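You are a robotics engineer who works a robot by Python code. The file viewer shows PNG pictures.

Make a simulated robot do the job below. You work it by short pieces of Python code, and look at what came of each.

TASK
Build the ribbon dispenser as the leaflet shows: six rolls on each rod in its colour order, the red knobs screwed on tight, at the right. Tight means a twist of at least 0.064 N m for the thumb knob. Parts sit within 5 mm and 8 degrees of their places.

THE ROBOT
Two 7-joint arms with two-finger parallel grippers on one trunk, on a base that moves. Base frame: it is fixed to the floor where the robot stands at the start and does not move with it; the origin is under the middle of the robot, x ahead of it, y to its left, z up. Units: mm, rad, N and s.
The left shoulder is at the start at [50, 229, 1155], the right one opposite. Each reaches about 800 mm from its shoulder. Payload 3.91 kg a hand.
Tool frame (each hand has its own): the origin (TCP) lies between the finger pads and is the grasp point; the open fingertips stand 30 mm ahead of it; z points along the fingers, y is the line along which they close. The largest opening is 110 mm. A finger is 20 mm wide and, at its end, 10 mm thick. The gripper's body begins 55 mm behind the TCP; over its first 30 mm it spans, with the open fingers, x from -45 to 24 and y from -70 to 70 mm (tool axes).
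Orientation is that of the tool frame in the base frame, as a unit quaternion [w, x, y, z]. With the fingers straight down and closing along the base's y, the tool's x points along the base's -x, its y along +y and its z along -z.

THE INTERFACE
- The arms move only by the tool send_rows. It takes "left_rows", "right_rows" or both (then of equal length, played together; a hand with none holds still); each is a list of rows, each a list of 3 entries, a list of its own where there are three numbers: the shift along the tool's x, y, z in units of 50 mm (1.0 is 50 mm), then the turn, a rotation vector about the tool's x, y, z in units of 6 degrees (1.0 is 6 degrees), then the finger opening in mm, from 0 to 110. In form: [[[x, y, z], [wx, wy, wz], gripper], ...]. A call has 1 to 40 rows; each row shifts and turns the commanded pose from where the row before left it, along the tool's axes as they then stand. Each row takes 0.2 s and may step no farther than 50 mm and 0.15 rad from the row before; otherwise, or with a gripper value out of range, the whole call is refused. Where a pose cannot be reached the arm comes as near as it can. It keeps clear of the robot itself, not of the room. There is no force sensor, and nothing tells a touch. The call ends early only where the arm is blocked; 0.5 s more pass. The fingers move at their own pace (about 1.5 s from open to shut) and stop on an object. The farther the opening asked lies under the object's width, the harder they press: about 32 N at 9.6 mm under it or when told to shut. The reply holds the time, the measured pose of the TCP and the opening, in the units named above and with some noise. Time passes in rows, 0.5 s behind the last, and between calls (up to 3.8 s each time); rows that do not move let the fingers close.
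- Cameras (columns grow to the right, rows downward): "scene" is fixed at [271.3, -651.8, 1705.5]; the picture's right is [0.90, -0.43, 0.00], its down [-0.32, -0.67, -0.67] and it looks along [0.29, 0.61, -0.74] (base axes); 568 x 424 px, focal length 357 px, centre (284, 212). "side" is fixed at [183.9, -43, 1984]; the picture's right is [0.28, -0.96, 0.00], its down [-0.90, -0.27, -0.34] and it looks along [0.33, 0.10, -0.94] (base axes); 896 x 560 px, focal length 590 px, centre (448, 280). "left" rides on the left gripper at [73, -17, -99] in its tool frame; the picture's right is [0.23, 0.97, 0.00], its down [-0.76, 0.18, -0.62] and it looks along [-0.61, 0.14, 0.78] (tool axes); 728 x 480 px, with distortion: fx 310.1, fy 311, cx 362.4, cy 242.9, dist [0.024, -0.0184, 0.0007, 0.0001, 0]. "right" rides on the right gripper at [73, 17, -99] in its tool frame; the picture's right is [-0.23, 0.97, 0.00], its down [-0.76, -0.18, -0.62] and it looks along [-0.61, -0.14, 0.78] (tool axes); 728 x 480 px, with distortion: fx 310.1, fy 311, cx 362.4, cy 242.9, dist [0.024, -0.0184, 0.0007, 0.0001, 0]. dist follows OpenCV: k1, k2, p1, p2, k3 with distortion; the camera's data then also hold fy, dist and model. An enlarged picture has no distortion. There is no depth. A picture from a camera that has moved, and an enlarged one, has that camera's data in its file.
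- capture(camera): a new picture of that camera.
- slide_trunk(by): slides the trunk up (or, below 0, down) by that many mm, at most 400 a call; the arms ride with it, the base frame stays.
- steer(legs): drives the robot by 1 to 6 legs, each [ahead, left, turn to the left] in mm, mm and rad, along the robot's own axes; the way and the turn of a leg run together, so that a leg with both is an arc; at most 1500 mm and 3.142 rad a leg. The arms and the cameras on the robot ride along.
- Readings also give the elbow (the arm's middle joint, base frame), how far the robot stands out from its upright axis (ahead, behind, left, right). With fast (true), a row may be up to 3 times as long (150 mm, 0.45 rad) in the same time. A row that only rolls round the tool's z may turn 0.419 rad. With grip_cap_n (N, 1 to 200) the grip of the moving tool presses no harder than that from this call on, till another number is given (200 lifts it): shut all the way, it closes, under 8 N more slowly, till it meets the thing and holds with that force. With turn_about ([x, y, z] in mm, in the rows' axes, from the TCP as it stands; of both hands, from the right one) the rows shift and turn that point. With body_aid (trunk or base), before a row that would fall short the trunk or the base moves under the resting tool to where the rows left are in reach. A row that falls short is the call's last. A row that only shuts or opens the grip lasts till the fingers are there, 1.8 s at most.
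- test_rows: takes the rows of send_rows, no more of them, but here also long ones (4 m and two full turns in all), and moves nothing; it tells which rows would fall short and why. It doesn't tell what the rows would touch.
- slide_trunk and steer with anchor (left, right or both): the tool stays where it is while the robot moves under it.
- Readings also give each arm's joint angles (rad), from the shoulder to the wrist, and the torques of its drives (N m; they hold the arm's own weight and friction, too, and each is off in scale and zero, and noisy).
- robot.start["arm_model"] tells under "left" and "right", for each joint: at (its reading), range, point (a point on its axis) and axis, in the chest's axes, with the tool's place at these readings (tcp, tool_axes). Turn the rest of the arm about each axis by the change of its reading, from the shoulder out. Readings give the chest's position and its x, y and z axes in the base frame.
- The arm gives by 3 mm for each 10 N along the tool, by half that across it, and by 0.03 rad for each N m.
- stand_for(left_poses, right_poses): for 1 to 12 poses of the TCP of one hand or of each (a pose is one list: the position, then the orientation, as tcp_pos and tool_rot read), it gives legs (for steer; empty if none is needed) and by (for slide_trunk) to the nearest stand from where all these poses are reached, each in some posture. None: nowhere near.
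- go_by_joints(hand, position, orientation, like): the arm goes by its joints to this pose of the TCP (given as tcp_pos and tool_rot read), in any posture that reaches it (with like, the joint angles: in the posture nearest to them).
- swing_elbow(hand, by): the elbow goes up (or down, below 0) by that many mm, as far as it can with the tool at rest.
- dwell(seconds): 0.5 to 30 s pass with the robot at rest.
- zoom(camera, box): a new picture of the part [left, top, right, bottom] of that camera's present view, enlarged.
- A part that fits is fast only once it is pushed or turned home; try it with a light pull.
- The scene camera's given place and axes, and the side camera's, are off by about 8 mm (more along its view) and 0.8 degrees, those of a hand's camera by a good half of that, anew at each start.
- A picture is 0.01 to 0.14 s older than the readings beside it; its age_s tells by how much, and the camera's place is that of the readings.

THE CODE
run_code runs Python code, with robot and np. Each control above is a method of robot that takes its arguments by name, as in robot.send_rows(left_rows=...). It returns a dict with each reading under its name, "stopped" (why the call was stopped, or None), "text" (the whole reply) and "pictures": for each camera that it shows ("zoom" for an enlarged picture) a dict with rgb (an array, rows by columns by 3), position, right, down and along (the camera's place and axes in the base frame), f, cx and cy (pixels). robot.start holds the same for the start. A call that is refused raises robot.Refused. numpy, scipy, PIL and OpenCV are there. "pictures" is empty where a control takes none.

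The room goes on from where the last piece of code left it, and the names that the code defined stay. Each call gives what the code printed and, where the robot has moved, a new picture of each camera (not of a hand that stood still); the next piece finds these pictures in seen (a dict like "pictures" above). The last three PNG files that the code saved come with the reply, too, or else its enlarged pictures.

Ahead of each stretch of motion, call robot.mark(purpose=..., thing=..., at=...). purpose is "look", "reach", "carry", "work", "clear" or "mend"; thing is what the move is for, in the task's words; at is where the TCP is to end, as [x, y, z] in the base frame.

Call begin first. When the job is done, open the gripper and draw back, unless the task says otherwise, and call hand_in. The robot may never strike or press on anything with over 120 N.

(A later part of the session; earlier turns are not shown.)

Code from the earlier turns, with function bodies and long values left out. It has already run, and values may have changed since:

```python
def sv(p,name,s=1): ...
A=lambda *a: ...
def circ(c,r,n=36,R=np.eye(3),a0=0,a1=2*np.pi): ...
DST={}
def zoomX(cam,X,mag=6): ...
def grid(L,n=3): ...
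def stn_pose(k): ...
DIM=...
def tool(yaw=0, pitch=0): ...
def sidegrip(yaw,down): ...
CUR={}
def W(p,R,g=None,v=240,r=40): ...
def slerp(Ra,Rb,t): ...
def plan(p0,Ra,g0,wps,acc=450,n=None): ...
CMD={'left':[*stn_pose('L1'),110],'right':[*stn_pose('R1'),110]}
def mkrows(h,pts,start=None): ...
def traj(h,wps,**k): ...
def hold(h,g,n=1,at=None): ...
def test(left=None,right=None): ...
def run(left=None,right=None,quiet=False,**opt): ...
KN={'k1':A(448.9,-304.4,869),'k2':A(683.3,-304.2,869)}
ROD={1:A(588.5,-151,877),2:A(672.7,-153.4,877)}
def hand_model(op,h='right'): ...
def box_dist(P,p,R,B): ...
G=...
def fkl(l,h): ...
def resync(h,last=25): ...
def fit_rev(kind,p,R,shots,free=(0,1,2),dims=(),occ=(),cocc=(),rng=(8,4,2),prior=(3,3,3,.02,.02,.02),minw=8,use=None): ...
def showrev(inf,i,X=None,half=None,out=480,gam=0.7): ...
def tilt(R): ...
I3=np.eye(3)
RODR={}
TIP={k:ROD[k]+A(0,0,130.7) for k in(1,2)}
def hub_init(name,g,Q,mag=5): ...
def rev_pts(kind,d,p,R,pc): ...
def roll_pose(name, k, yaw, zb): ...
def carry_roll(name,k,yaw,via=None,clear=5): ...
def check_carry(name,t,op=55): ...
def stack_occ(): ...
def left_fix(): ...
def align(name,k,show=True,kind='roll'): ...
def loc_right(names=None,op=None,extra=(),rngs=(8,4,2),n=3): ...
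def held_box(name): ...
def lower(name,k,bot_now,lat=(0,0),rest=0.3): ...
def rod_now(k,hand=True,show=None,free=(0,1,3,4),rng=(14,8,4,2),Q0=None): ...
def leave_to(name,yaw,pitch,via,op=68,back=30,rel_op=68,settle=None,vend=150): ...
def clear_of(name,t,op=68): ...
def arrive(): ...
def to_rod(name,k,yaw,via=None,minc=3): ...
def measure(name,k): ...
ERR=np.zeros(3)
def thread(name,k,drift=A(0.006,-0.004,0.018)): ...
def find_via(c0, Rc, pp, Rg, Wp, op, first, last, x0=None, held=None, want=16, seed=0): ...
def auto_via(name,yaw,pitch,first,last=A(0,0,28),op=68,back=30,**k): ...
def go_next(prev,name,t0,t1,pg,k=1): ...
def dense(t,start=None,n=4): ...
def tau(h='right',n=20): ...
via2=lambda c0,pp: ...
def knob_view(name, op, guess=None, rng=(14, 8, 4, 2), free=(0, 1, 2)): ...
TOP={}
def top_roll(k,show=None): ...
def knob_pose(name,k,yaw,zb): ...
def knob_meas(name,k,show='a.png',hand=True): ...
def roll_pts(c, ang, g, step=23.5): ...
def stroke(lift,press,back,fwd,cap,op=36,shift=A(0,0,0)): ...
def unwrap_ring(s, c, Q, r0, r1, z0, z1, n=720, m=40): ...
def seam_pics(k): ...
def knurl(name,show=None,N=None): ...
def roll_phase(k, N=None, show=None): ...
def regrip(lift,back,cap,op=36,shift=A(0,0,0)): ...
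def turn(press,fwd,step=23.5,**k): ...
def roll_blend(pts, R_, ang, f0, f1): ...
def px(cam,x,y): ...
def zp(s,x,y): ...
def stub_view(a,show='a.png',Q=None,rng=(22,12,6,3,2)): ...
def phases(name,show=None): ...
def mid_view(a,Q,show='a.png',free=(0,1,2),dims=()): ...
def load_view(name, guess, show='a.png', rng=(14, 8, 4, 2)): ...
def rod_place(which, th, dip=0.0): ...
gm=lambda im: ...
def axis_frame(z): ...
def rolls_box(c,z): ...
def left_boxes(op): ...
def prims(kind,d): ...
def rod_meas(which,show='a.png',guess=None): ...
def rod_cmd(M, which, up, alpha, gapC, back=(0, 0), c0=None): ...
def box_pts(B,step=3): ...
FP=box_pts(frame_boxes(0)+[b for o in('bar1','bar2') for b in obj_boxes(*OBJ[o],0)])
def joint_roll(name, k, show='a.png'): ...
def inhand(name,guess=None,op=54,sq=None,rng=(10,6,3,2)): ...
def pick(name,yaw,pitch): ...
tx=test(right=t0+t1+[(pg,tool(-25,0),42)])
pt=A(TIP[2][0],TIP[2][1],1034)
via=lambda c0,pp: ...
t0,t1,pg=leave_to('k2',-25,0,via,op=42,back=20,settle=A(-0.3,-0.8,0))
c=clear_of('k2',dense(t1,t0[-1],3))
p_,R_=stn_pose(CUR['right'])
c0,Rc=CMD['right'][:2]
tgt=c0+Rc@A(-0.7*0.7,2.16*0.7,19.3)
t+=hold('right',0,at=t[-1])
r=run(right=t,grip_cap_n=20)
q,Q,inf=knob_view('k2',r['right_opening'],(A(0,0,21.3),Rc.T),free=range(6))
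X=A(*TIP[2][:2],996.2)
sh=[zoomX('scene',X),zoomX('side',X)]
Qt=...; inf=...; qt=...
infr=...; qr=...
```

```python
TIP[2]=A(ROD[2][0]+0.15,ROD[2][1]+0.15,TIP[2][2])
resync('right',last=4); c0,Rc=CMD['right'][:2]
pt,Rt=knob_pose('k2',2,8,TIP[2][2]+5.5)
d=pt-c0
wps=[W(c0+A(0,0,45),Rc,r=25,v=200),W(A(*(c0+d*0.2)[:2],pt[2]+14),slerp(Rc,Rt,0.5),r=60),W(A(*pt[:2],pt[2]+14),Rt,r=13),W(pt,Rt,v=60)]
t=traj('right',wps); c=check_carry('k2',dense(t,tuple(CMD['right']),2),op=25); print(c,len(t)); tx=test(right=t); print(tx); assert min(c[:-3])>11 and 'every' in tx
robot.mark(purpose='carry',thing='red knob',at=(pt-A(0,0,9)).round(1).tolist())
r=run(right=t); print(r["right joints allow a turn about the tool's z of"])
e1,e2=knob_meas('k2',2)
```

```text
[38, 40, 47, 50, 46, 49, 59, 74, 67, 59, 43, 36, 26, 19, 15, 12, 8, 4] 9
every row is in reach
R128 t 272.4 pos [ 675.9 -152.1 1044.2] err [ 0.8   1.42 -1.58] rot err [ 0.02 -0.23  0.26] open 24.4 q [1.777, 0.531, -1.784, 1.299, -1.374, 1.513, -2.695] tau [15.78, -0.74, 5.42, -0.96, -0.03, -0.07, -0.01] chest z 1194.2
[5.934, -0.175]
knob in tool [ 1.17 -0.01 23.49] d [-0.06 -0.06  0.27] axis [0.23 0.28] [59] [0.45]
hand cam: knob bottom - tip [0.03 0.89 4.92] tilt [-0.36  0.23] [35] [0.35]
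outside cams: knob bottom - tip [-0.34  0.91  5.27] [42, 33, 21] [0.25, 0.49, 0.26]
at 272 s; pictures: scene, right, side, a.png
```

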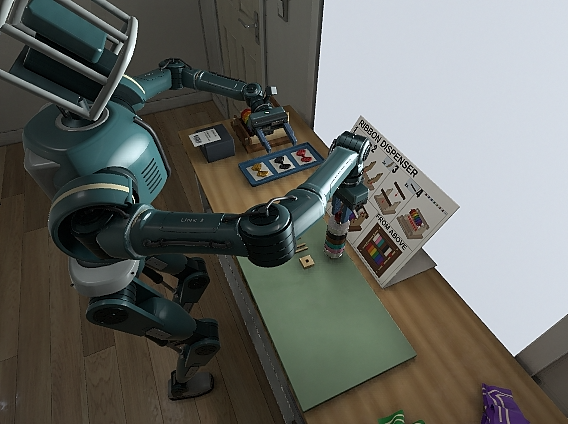

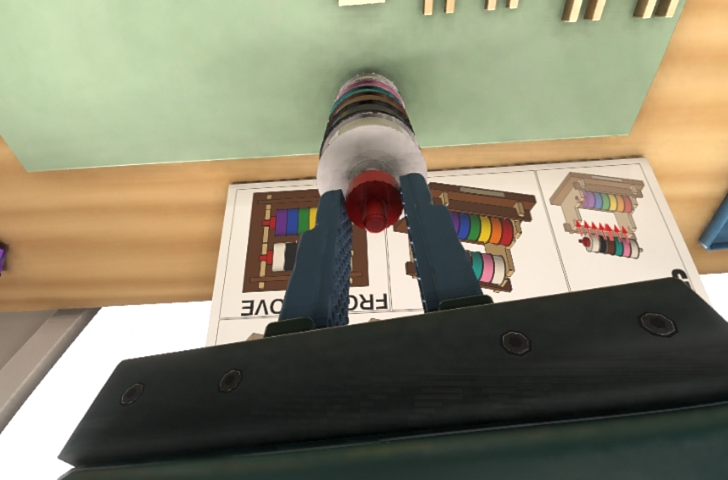

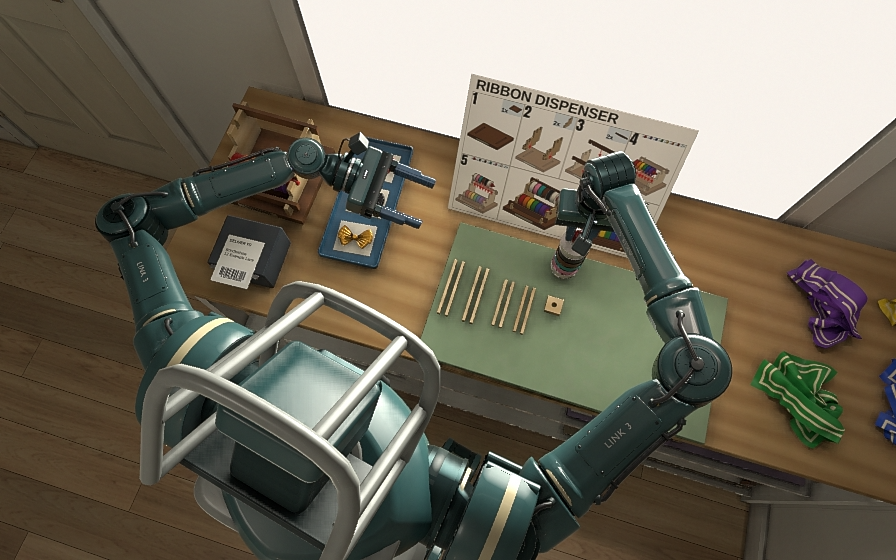

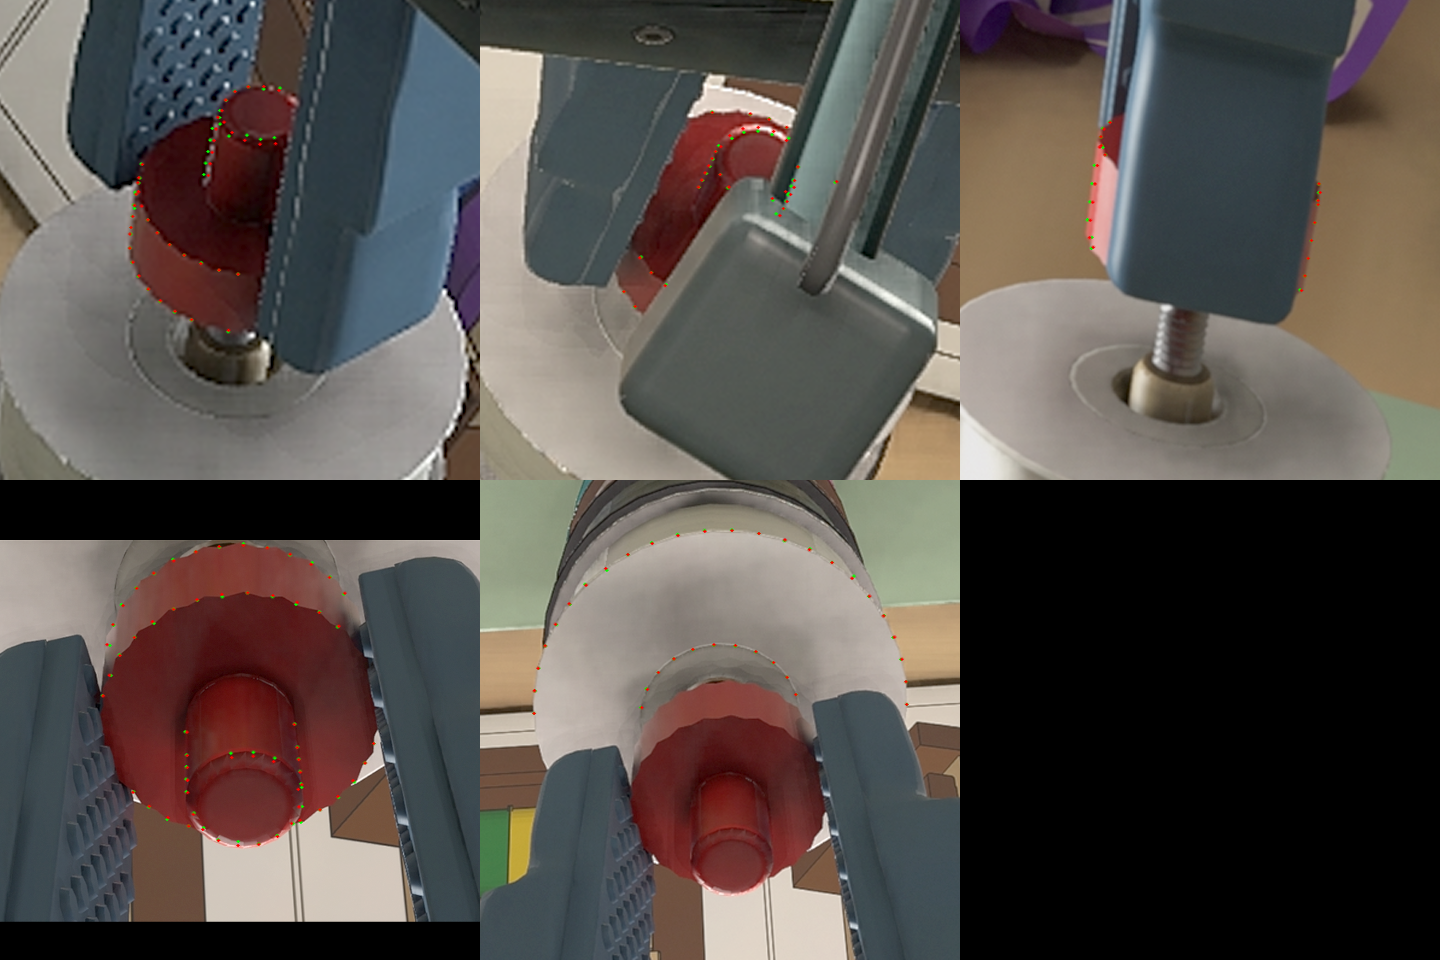

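```python
c0,Rc=CMD['right'][:2]; dxy=A(0.15,-0.8,0)
t=traj('right',[W(c0+dxy+A(0,0,-3.2),Rc,v=22,r=1),W(c0+dxy+A(0,0,-11.4),Rc,v=14)])
r=run(right=t); e1,e2=knob_meas('k2',2)
```

```text
R129 t 273.6 pos [ 675.5 -154.9 1035.9] err [ 0.25 -0.58  1.52] rot err [ 0.03 -0.46  0.15] open 24.4 q [1.758, 0.536, -1.787, 1.299, -1.386, 1.494, -2.697] tau [13.57, -0.87, 4.03, -0.75, -0.12, -0.01, 0.01] chest z 1194.5
knob in tool [ 1.18 -0.02 23.44] d [ 0.01 -0.01 -0.05] axis [0.31 0.19] [62] [0.44]
hand cam: knob bottom - tip [ 0.61 -0.05 -5.32] tilt [-0.57  0.16] [36] [0.29]
outside cams: knob bottom - tip [ 0.87 -1.37 -4.94] [42, 31, 14] [0.34, 0.7, 0.76]
at 274 s; pictures: scene, right, side, a.png
```

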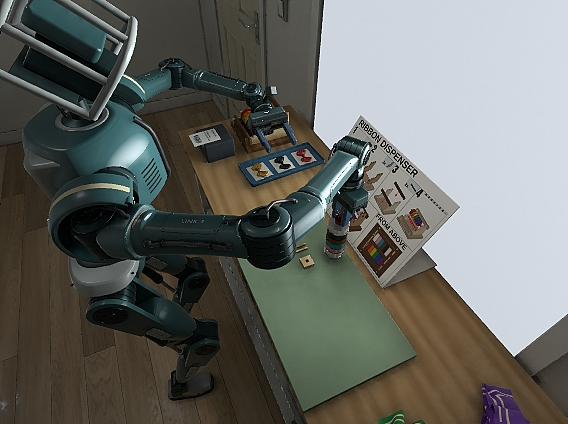

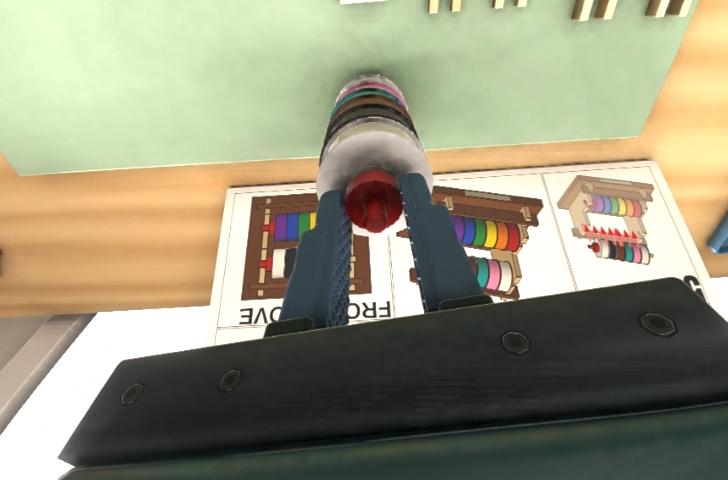

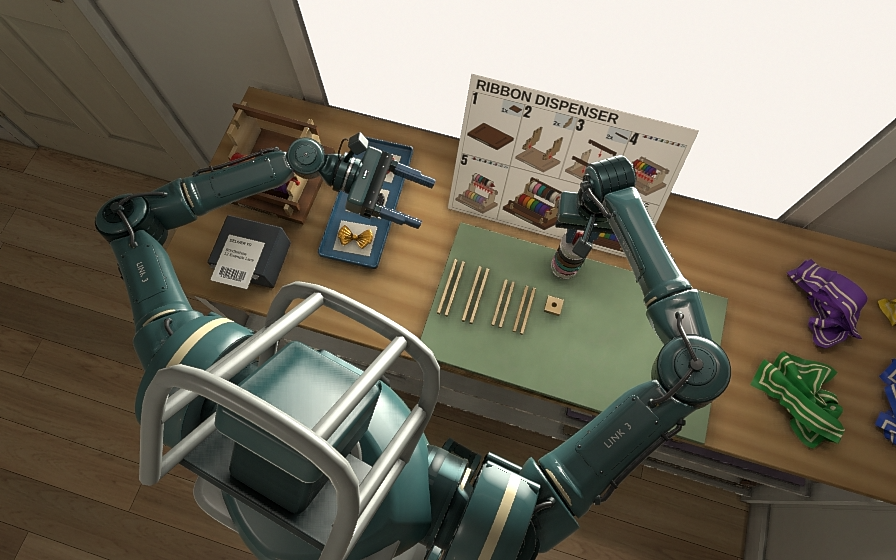

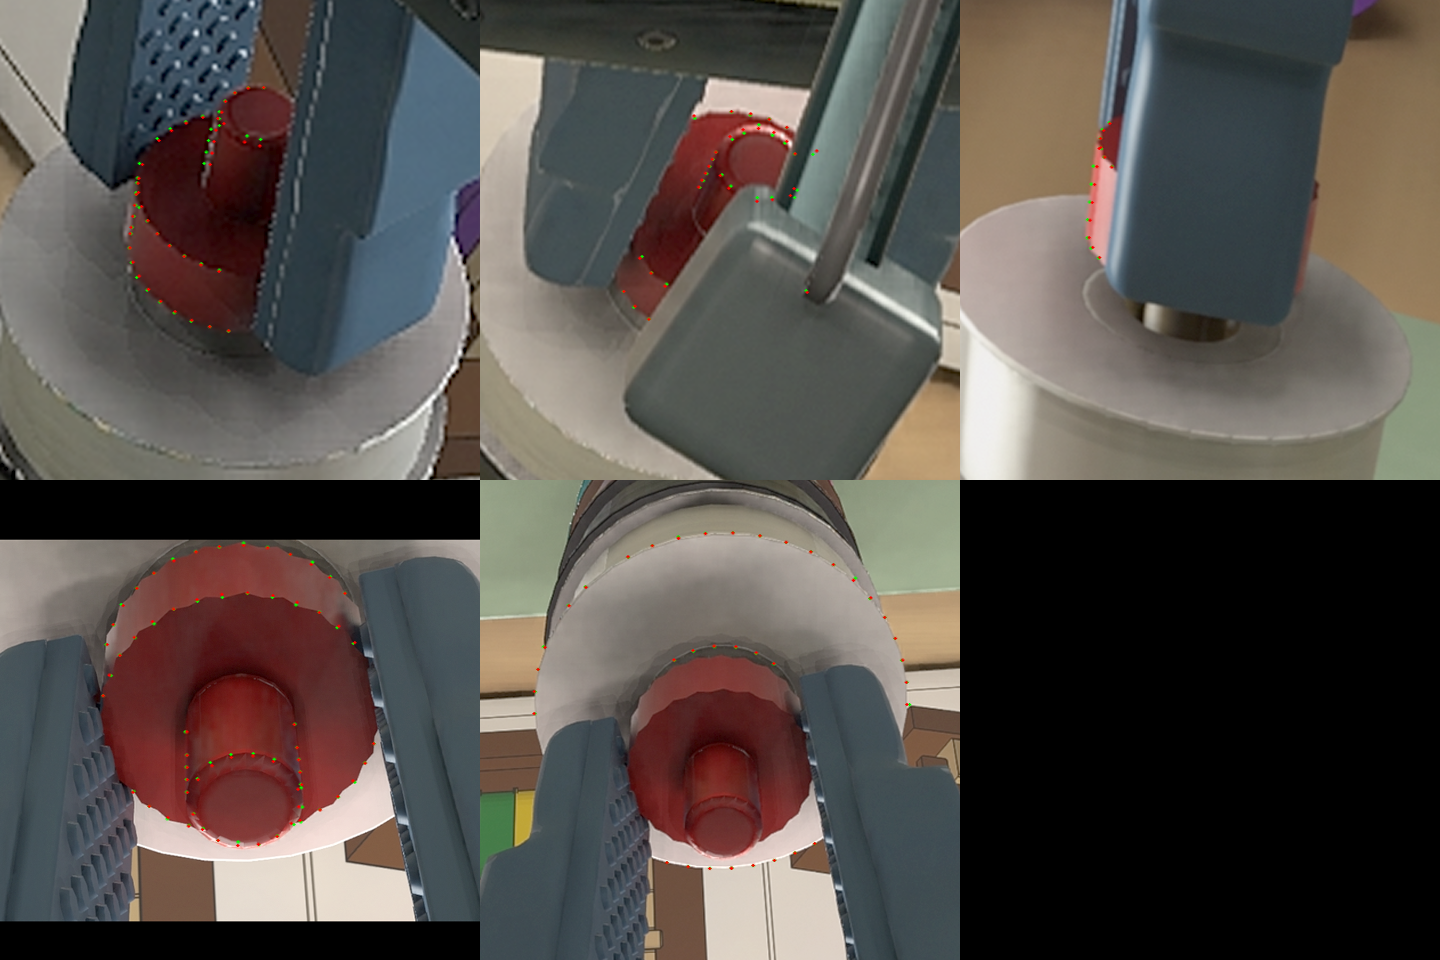

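```python
c=CMD['right']; t=[(c[0]+A(-1.4,0.8,-0.8),c[1],0)]; t+=roll_pts(t[-1],322,0)
robot.mark(purpose='work',thing='red knob',at=t[-1][0].round(1).tolist())
r=run(right=t); print(r["right joints allow a turn about the tool's z of"]); e1,e2=knob_meas('k2',2)
```

```text
R130 t 277.3 pos [ 674.6 -153.6 1032.3] err [ 0.75 -0.08 -1.28] rot err [-0.12 -0.3  -0.2 ] open 24.3 q [1.998, 0.435, -2.224, 1.304, -1.058, 1.262, 2.847] tau [13.38, -0.4, 3.22, -1.88, -0.11, -0.08, -0.01] chest z 1196.5
[0.175, -5.934]
knob in tool [ 1.17 -0.01 23.01] d [-0.    0.02 -0.43] axis [0.08 0.18] [59] [0.32]
hand cam: knob bottom - tip [ 0.17  0.09 -5.68] tilt [-0.3   0.11] [32] [0.4]
outside cams: knob bottom - tip [ 0.5  -0.81 -5.86] [57, 23, 25] [0.29, 0.28, 0.81]
at 277 s; pictures: scene, right, side, a.png
```

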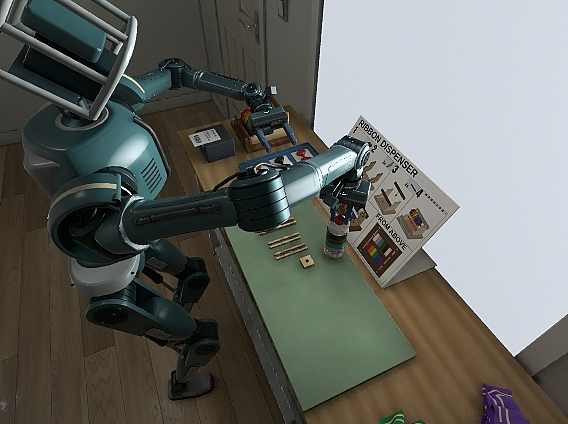

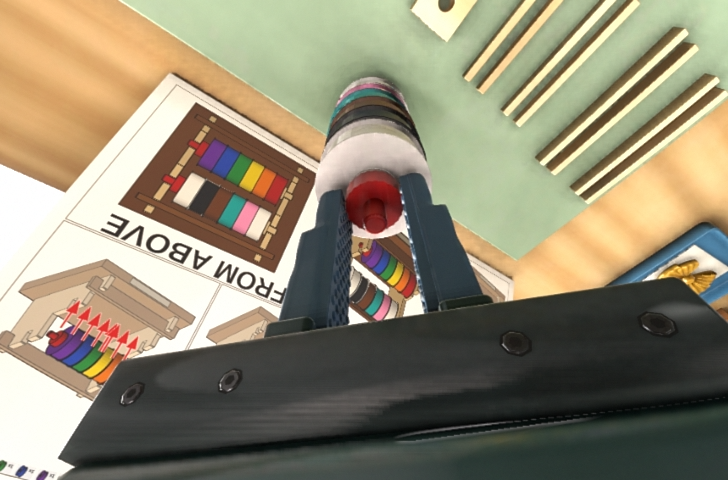

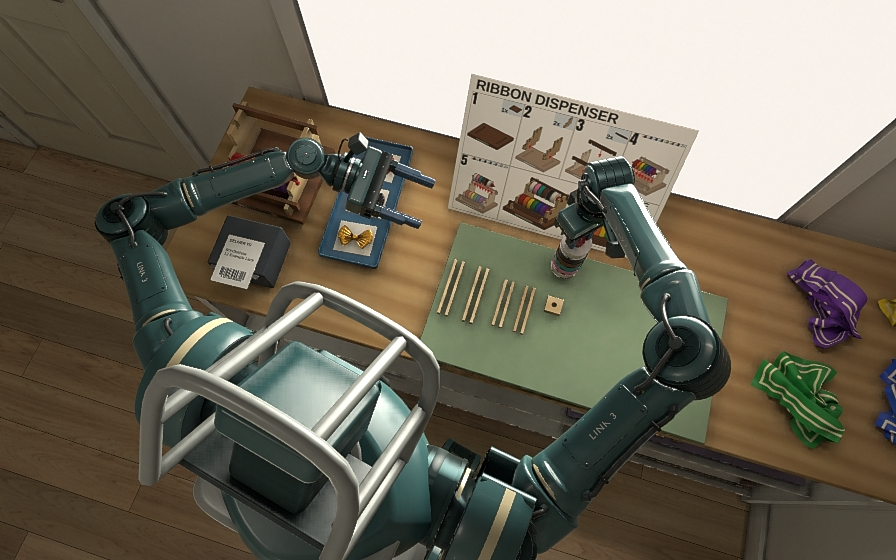

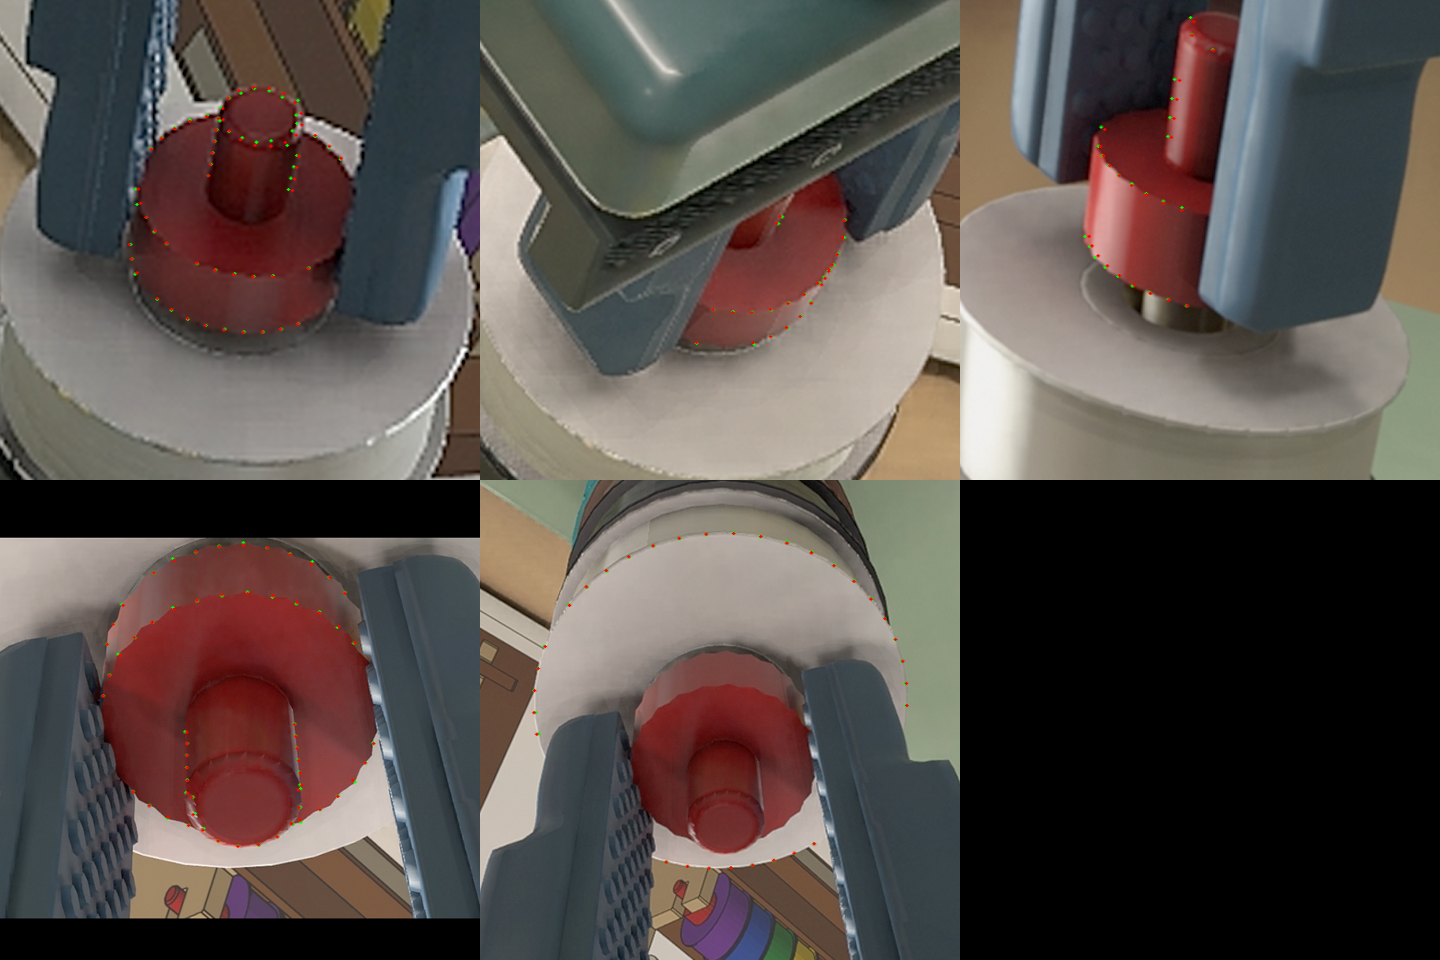

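```python
c=CMD['right']; p,R=c[:2]
t=[(p,R,36),(p+A(-0.3,0.3,-0.7),R,36)]; t+=roll_pts(t[-1],-318,36); t+=[(t[-1][0],t[-1][1],0)]
t+=[(t[-1][0]-A(0,0,2.8),t[-1][1],0)]; t+=roll_pts(t[-1],318,0)
robot.mark(purpose='work',thing='red knob',at=t[-1][0].round(1).tolist())
r=run(right=t,grip_cap_n=12); print(r["right joints allow a turn about the tool's z of"]); G['k2']=(A(0,0,21.5),G['k2'][1])
knob_view('k2',r['right_opening'],G['k2'],rng=(24,14,8,4,2))[0]; G['k2']=knob_view('k2',r['right_opening'],G['k2'],rng=(24,14,8,4,2))[:2]; e1,e2=knob_meas('k2',2)
```

```text
R131 t 286.4 pos [ 673.7 -154.4 1029.8] err [ 0.15 -1.18 -0.28] rot err [-0.27 -0.24 -0.1 ] open 23.7 q [1.995, 0.435, -2.224, 1.304, -1.059, 1.264, 2.847] tau [12.85, -1.24, 4.22, -1.84, 0.14, 0.16, -0.04] chest z 1194.8
[0.175, -5.934]
knob in tool [-0.49  0.07 19.72] d [-0.49  0.07 -1.78] axis [0.08 0.18] [53] [0.36]
knob in tool [-0.49  0.07 19.72] d [-0.49  0.07 -1.78] axis [0.08 0.18] [53] [0.34]
knob in tool [-0.5   0.05 19.8 ] d [-0.01 -0.02  0.09] axis [-0.14  0.17] [53] [0.42]
hand cam: knob bottom - tip [-0.08  0.13 -5.8 ] tilt [-0.12  0.34] [31] [0.28]
outside cams: knob bottom - tip [ 0.37  0.9  -6.61] [54, 20, 25] [0.31, 0.56, 0.93]
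at 286 s; pictures: scene, right, side, a.png
```

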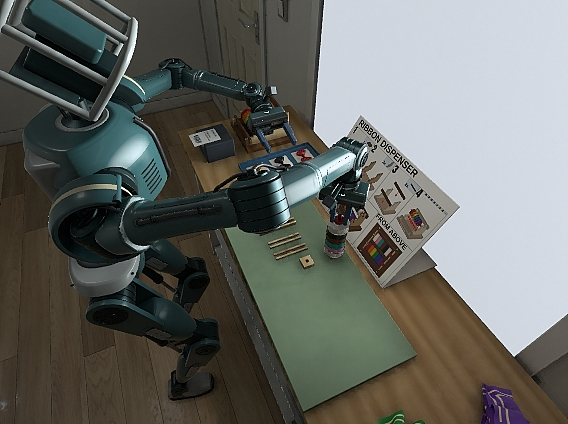

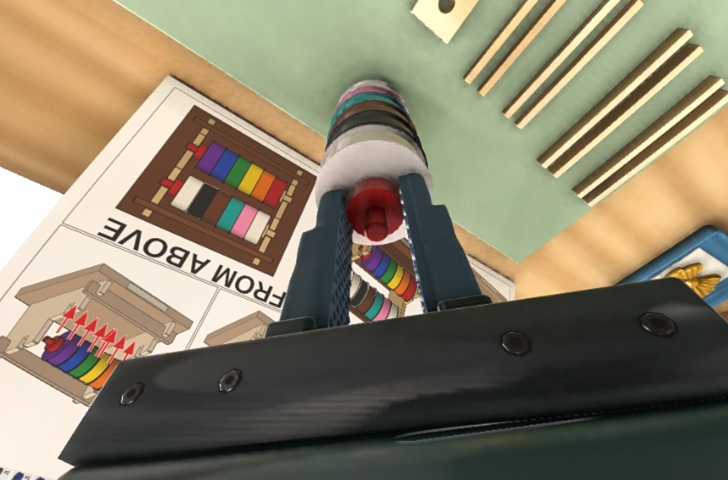

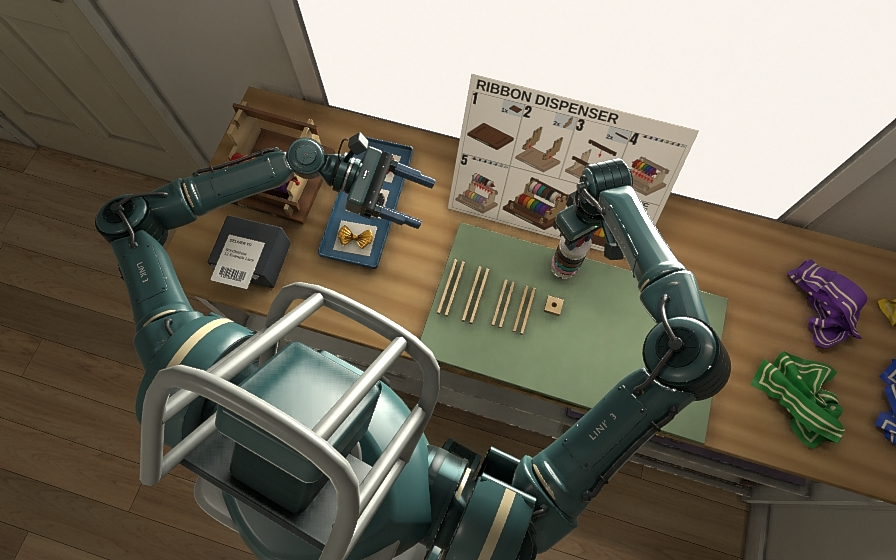

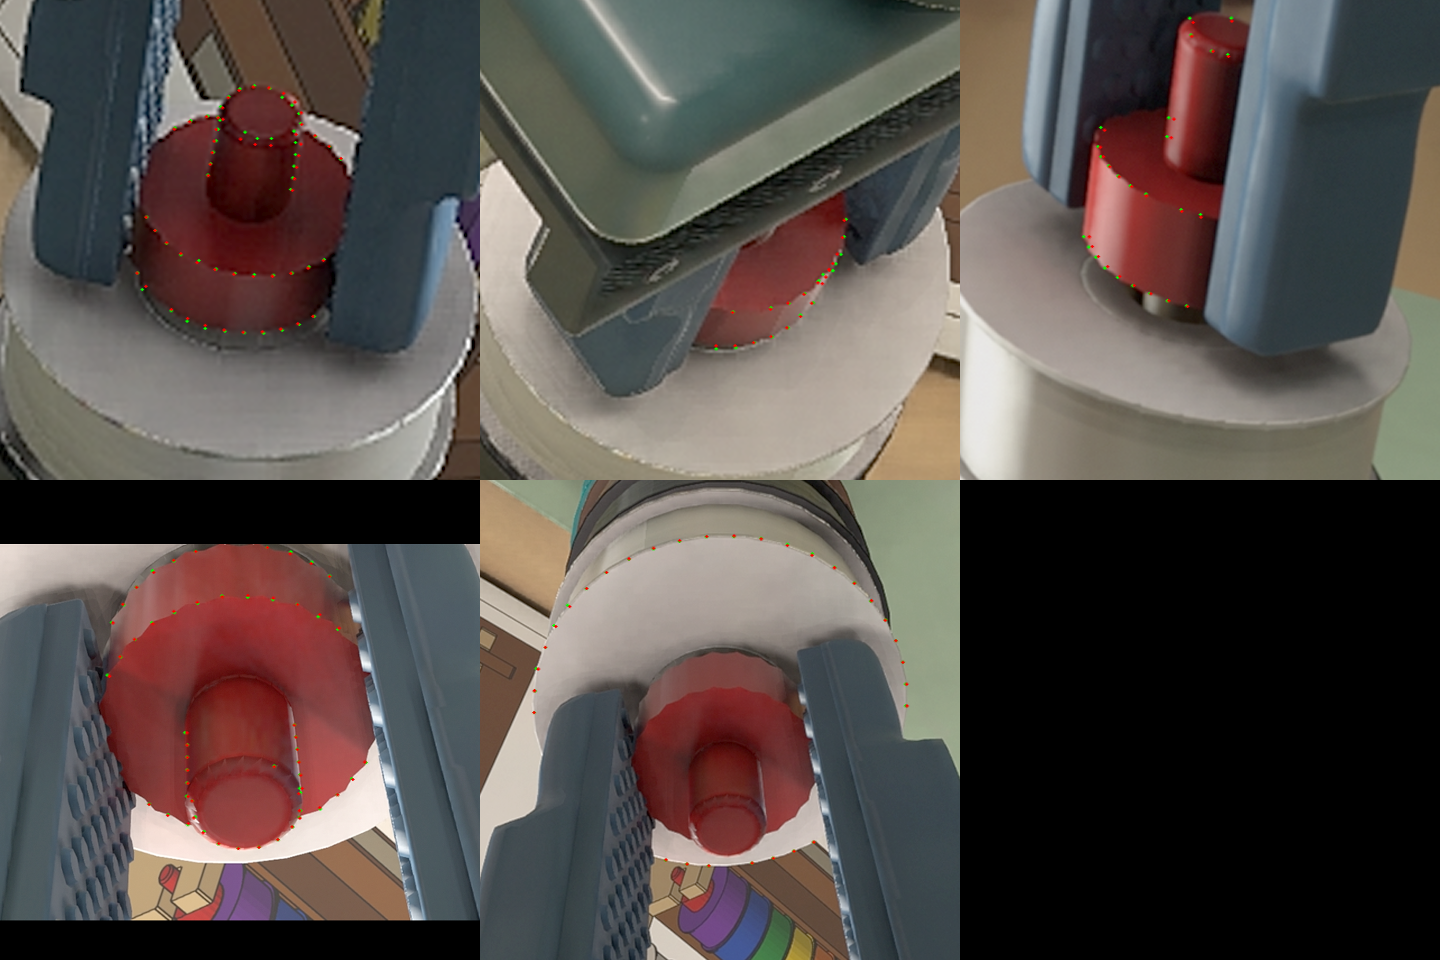

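```python
r=stroke(3.0,3.0,318,318,12,shift=A(-0.2,-0.4,0)); G['k2']=knob_view('k2',r['right_opening'],G['k2'],rng=(24,14,8,4,2))[:2]; e1,e2=knob_meas('k2',2); phases('k2')
```

```text
R132 t 295.6 pos [ 674.  -151.5 1031.6] err [0.65 2.12 1.52] rot err [-0.27 -0.24 -0.2 ] open 23.7 q [1.983, 0.445, -2.197, 1.311, -1.086, 1.272, 2.864] tau [12.88, -1.04, 3.77, -2.32, 0.02, 0.03, -0.04] chest z 1195.2
[0.175, -5.934]
knob in tool [-0.54  0.05 21.35] d [-0.04 -0.    1.55] axis [-0.14  0.17] [50] [0.41]
knob in tool [-0.5   0.11 21.24] d [ 0.04  0.06 -0.11] axis [-0.23  0.27] [54] [0.4]
hand cam: knob bottom - tip [-0.09  0.6  -6.65] tilt [-0.13  0.46] [32] [0.21]
outside cams: knob bottom - tip [ 0.12  1.35 -7.44] [54, 18, 30] [0.29, 0.38, 1.01]
knob in tool [-0.48  0.1  21.21] d [ 0.02 -0.01 -0.03] axis [-0.26  0.27] [54] [0.39]
knurl (count, amp, phase deg) [(24, np.float64(0.151), 6.79), (24, np.float64(0.201), 6.48), (24, np.float64(0.151), 6.8), (24, np.float64(0.201), 6.46)]
   roll under knob [-0.24 -0.72 13.96] | roll phase in hand 3.45 (amp 0.004) | knurl 6.79
at 296 s; pictures: scene, side, a.png
```

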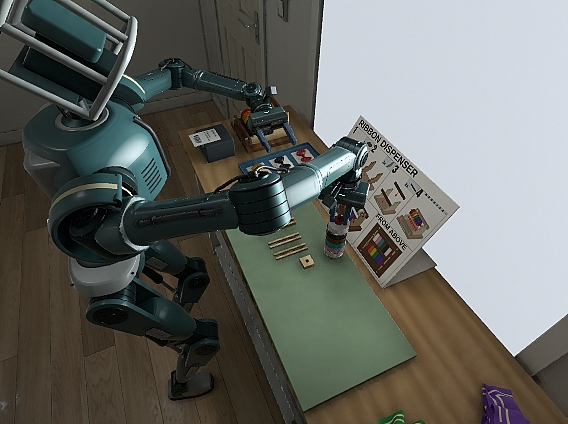

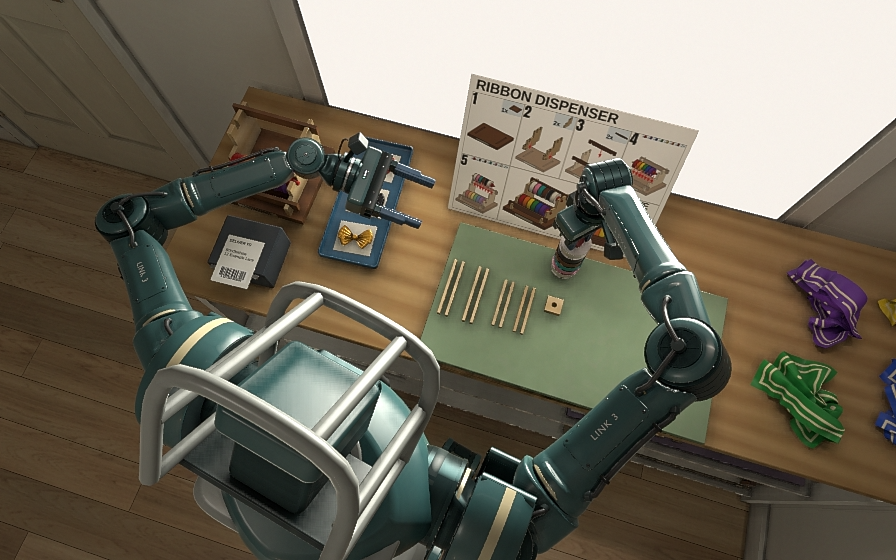

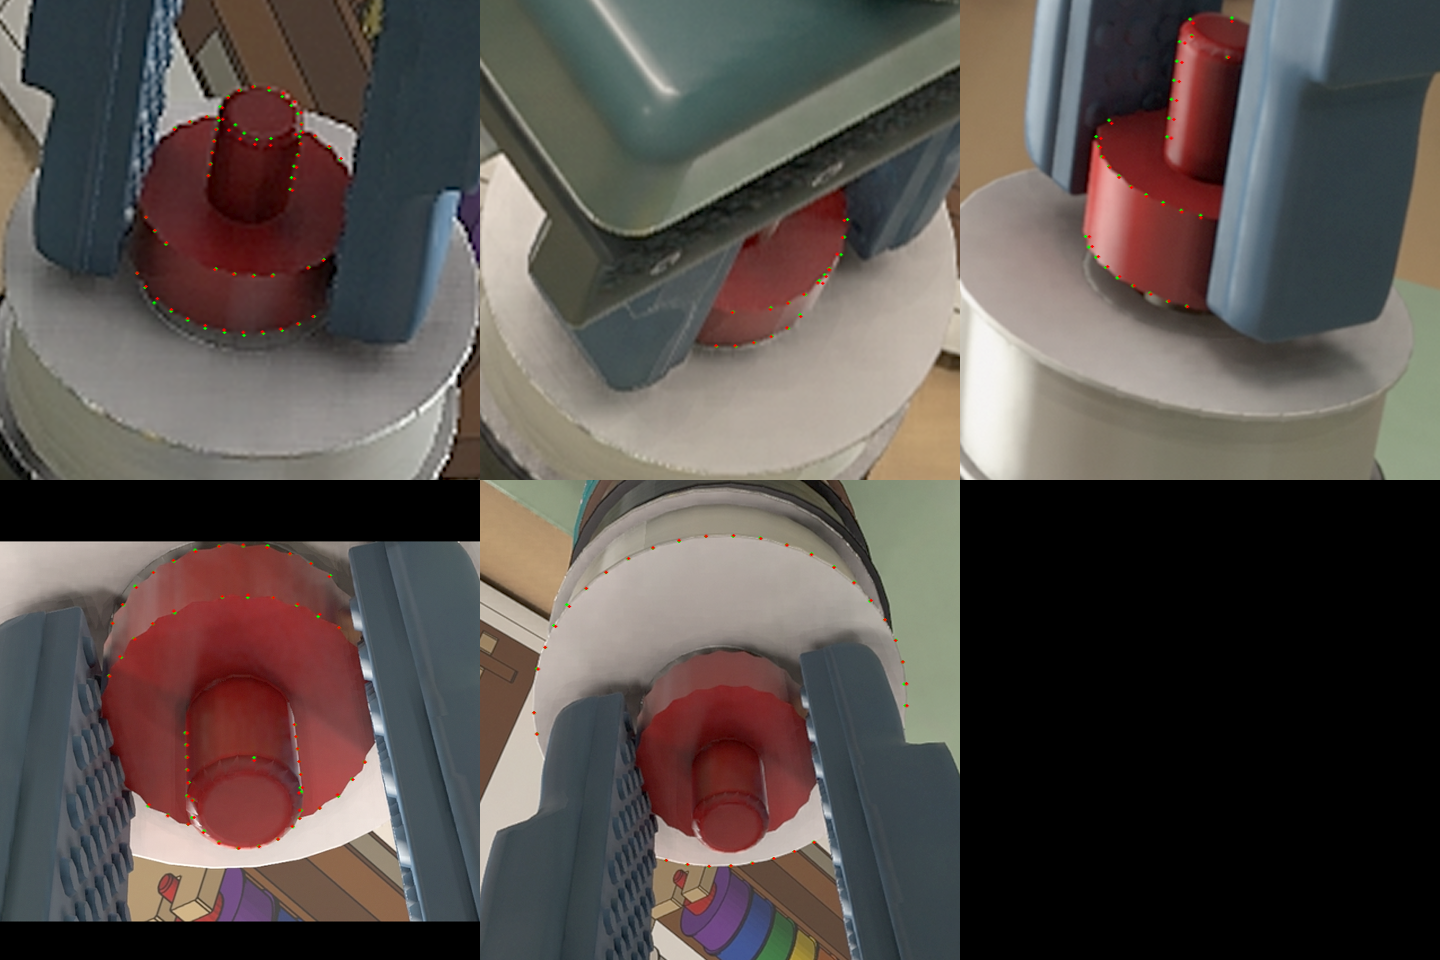

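```python
cF,uF,nF,_=rod_place('rodF',0); QF=axis_frame(uF)
FR=np.vstack([circ((0,0,z),27.8,60)[0] for z in np.linspace(-65,59,40)])@QF.T+cF-A(0,0,0.9)
FP2=np.vstack([FP,FR])
for past in(7,9):
  for th in(-35,-40,-45,-50,-55,-60,-65):
    c,u,n,Rp=rod_place('rodR',th,0); p=c-A(0,0,1)-Rp@A(0,0,30-past)
    a=[min(box_dist(FP,p+A(0,0,z),Rp,hand_model(53,'left')).min() for z in(0,5,10,20,40)),min(box_dist(FR,p+A(0,0,z),Rp,hand_model(53,'left')).min() for z in(0,5,10,20,40))]
    b=[min(box_dist(P_,p-Rp[:,2]*s,Rp,hand_model(60,'left')).min() for s in(0,10,20,30,50)) for P_ in(FP,FR)]
    print(past,th,'down: frame %.1f rolls %.1f'%tuple(a),'| out: frame %.1f rolls %.1f'%tuple(b))
print('roll to rear bar',np.min(np.linalg.norm(np.cross(FP[(FP[:,0]>780)&(abs(FP[:,1]-503)<55)]-c,u),axis=1))-27.8)
c0,Rc=CMD['right'][:2]; PH=A(600,-70,1192)
t0=plan(c0,Rc,0,[W(c0+A(0,0,10),Rc,v=30,r=3),W(c0+A(0,0,28),Rc,v=70)])
tr=plan(t0[-1][0],Rc,0,[W(c0+A(0,0,70),Rc,r=35),W(PH,Rc)],n=16); tr=roll_blend(tr,Rc,-105,0,1); tr+=roll_pts(tr[-1],-135,0)
Rl=sidegrip(-90,0); pl=A(PH[0],PH[1]+20,PH[2]-21.2-9.75-123.5-15)
tl=plan(*CMD['left'],[W(pl+A(0,60,0),Rl,36)],n=16)
print(test(right=t0+tr+roll_pts(tr[-1],235,0)),test(left=tl+[(pl,Rl,36),(pl+A(0,0,75),Rl,72)]))
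```

```text
7 -35 down: frame 1.3 rolls 14.2 | out: frame -1.5 rolls 11.1
7 -40 down: frame 1.9 rolls 11.3 | out: frame 1.8 rolls 7.9
7 -45 down: frame 5.0 rolls 8.8 | out: frame 5.0 rolls 5.3
7 -50 down: frame 8.1 rolls 6.9 | out: frame 8.1 rolls 3.4
7 -55 down: frame 11.1 rolls 4.8 | out: frame 11.1 rolls 1.3
7 -60 down: frame 14.0 rolls 2.1 | out: frame 14.0 rolls -1.4
7 -65 down: frame 16.6 rolls -1.1 | out: frame 16.6 rolls -4.6
9 -35 down: frame -0.6 rolls 13.3 | out: frame -2.2 rolls 10.2
9 -40 down: frame 0.7 rolls 10.7 | out: frame -0.2 rolls 7.4
9 -45 down: frame 3.0 rolls 8.6 | out: frame 3.0 rolls 5.2
9 -50 down: frame 6.1 rolls 6.9 | out: frame 6.1 rolls 3.4
9 -55 down: frame 9.1 rolls 4.8 | out: frame 9.1 rolls 1.3
9 -60 down: frame 12.0 rolls 2.1 | out: frame 12.0 rolls -1.4
9 -65 down: frame 14.6 rolls -1.1 | out: frame 14.6 rolls -4.6
roll to rear bar 6.62049385748681
every row is in reach every row is in reach
at 296 s; pictures: scene, side
```

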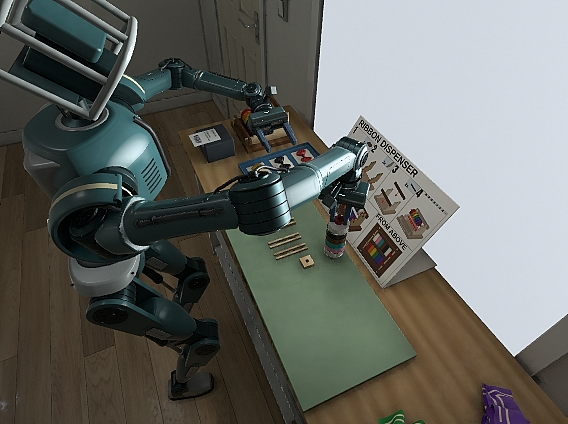

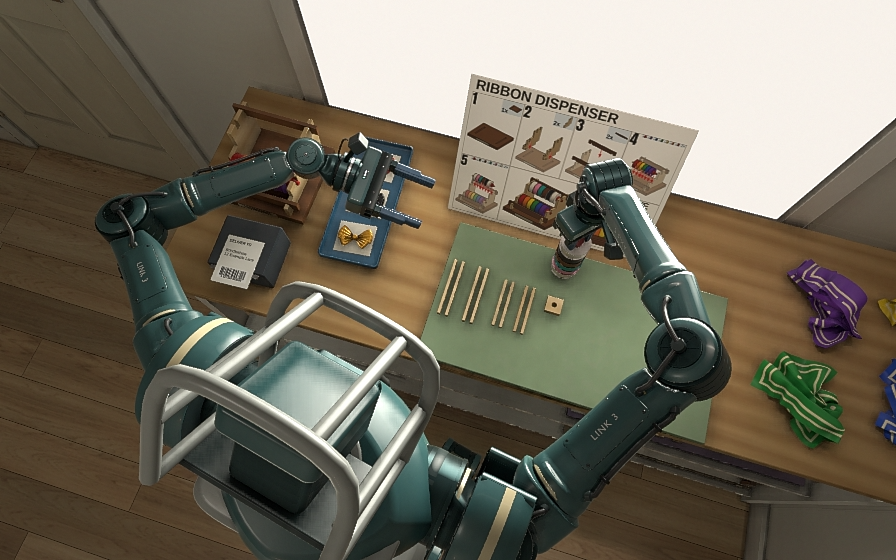

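```python
robot.mark(purpose='carry',thing='rear rod with its six rolls',at=PH.tolist())
t0=plan(c0,Rc,0,[W(c0+A(0,0,10),Rc,v=30,r=3),W(c0+A(0,0,26),Rc,v=70)])
tr=plan(t0[-1][0],Rc,0,[W(c0+A(0,0,70),Rc,r=35),W(PH,Rc)],n=16); tr=roll_blend(tr,Rc,-105,0,1); tr+=roll_pts(tr[-1],-135,0)
tl=hold('left',72,len(t0)+3)+plan(*CMD['left'],[W(pl+A(0,60,0),Rl,36)],n=18)
r=run(left=tl,right=t0+tr); print(r["right joints allow a turn about the tool's z of"],r['left_elbow'])
phases('k2')
pL,RL=CMD['left'][:2]; pR,RR=CMD['right'][:2]; g,Qg=G['k2']
o=pR+RR@(g+Qg@A(0,0,-9.75-123.5)); q=stub_view(RL.T@(o-pL),rng=(30,16,8,4,2))
```

```text
L133 t 301.4 pos [ 597.8    8.9 1022.6] err [-2.2  -1.1   0.05] rot err [ 0.29  0.17 -0.17] open 36.5 q [0.815, 0.625, -1.136, 1.752, 2.447, -0.443, 1.684] tau [10.97, 0.41, 6.24, 3.55, 0.42, 0.15, -0.01] chest z 1194.7
R133 t 301.4 pos [ 600.8  -70.6 1188.2] err [ 0.8 -0.6 -3.8] rot err [-0.3  -0.21  0.1 ] open 23.7 q [1.963, 0.478, -1.539, 1.497, -1.236, 1.805, -0.941] tau [13.97, -0.73, 5.67, -2.0, -0.07, 0.04, -0.07] chest z 1194.7
[4.363, -2.094] [456.1, 461.4, 1021.6]
knob in tool [-0.25  0.08 20.82] d [ 0.23 -0.02 -0.39] axis [-0.43  0.14] [52] [0.41]
knurl (count, amp, phase deg) [(24, np.float64(0.152), 6.6), (24, np.float64(0.057), 5.24), (24, np.float64(0.151), 6.6), (24, np.float64(0.057), 5.26)]
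   roll under knob [-0.12 -0.7  13.89] | roll phase in hand 3.12 (amp 0.009) | knurl 6.60
collar top in left tool [14.03 -3.32 77.74] pred [15.38  0.43 79.36] [45] [0.43]
at 301 s; pictures: scene, right, left, side, a.png
```

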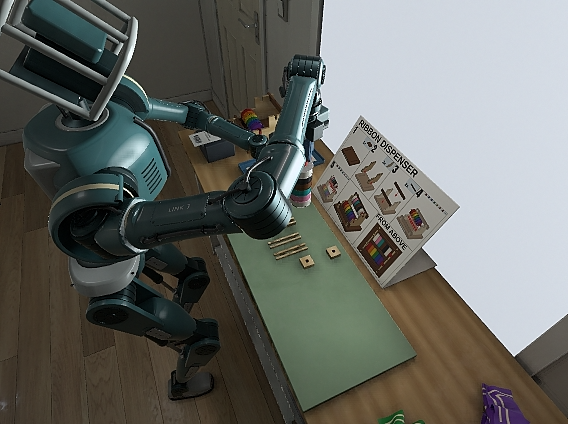

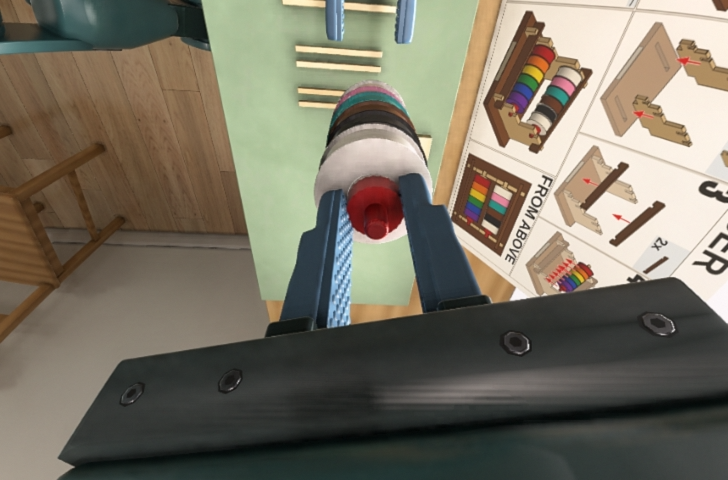

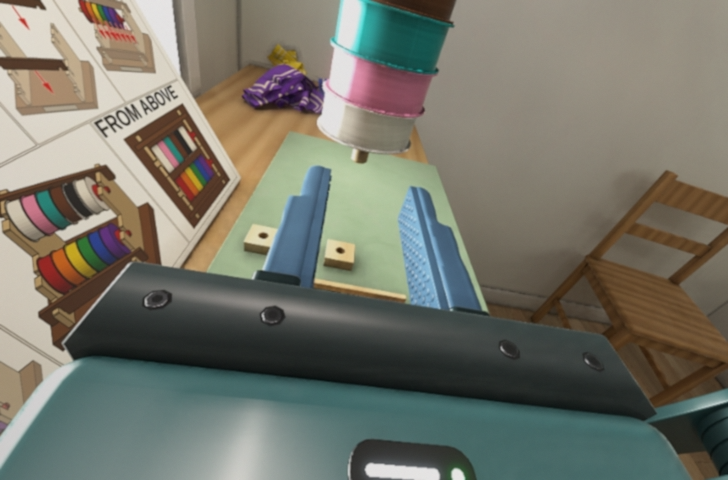

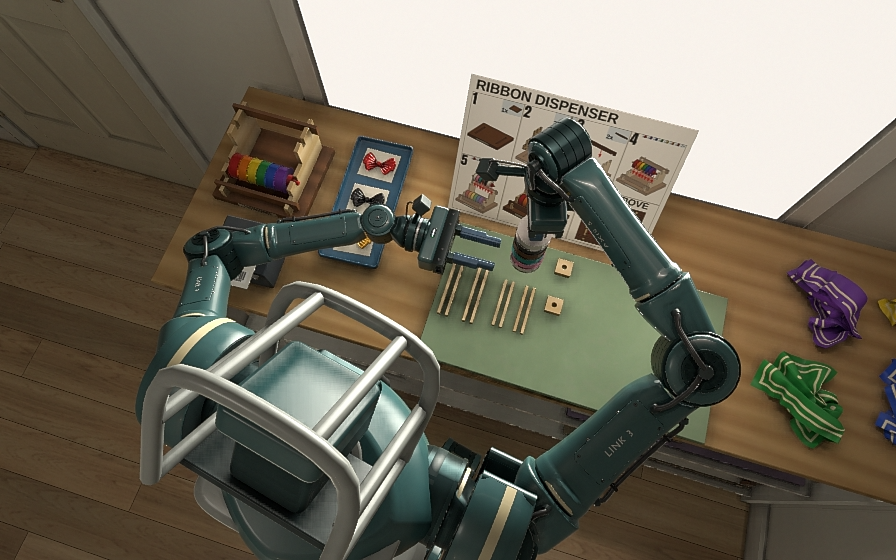

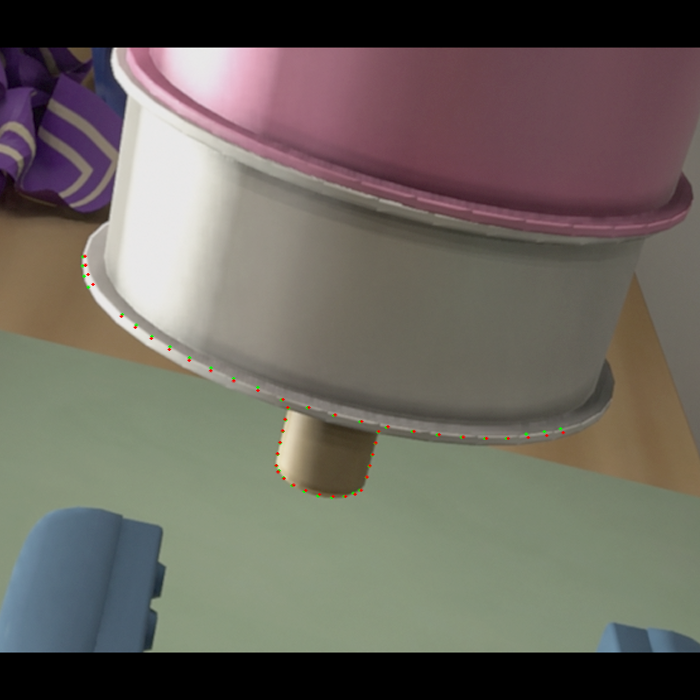

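```python
robot.mark(purpose='reach',thing="rod's collar, to hold it for tightening the knob",at=(pL+RL@A(3.5,-3.3,57.7)).round(1).tolist())
t=traj('left',[W(pL+RL@A(-0.3,-3.3,57.7),RL,36,v=110)])
r=run(left=t); print(r['left_elbow'])
q=stub_view(A(14.3,0,20))
```

```text
L134 t 302.8 pos [ 602.8  -48.5 1022.8] err [-0.5  -0.8   0.55] rot err [ 0.34  0.23 -0.34] open 36.5 q [0.88, 0.459, -1.201, 1.634, 2.393, -0.382, 1.724] tau [12.28, 0.21, 6.0, 4.34, 0.41, 0.31, 0.02] chest z 1194.7
[480.4, 412.6, 1019.3]
collar top in left tool [13.5   0.4  21.69] pred [14.3  0.  20. ] [33] [0.21]
at 303 s; pictures: scene, left, side, a.png
```

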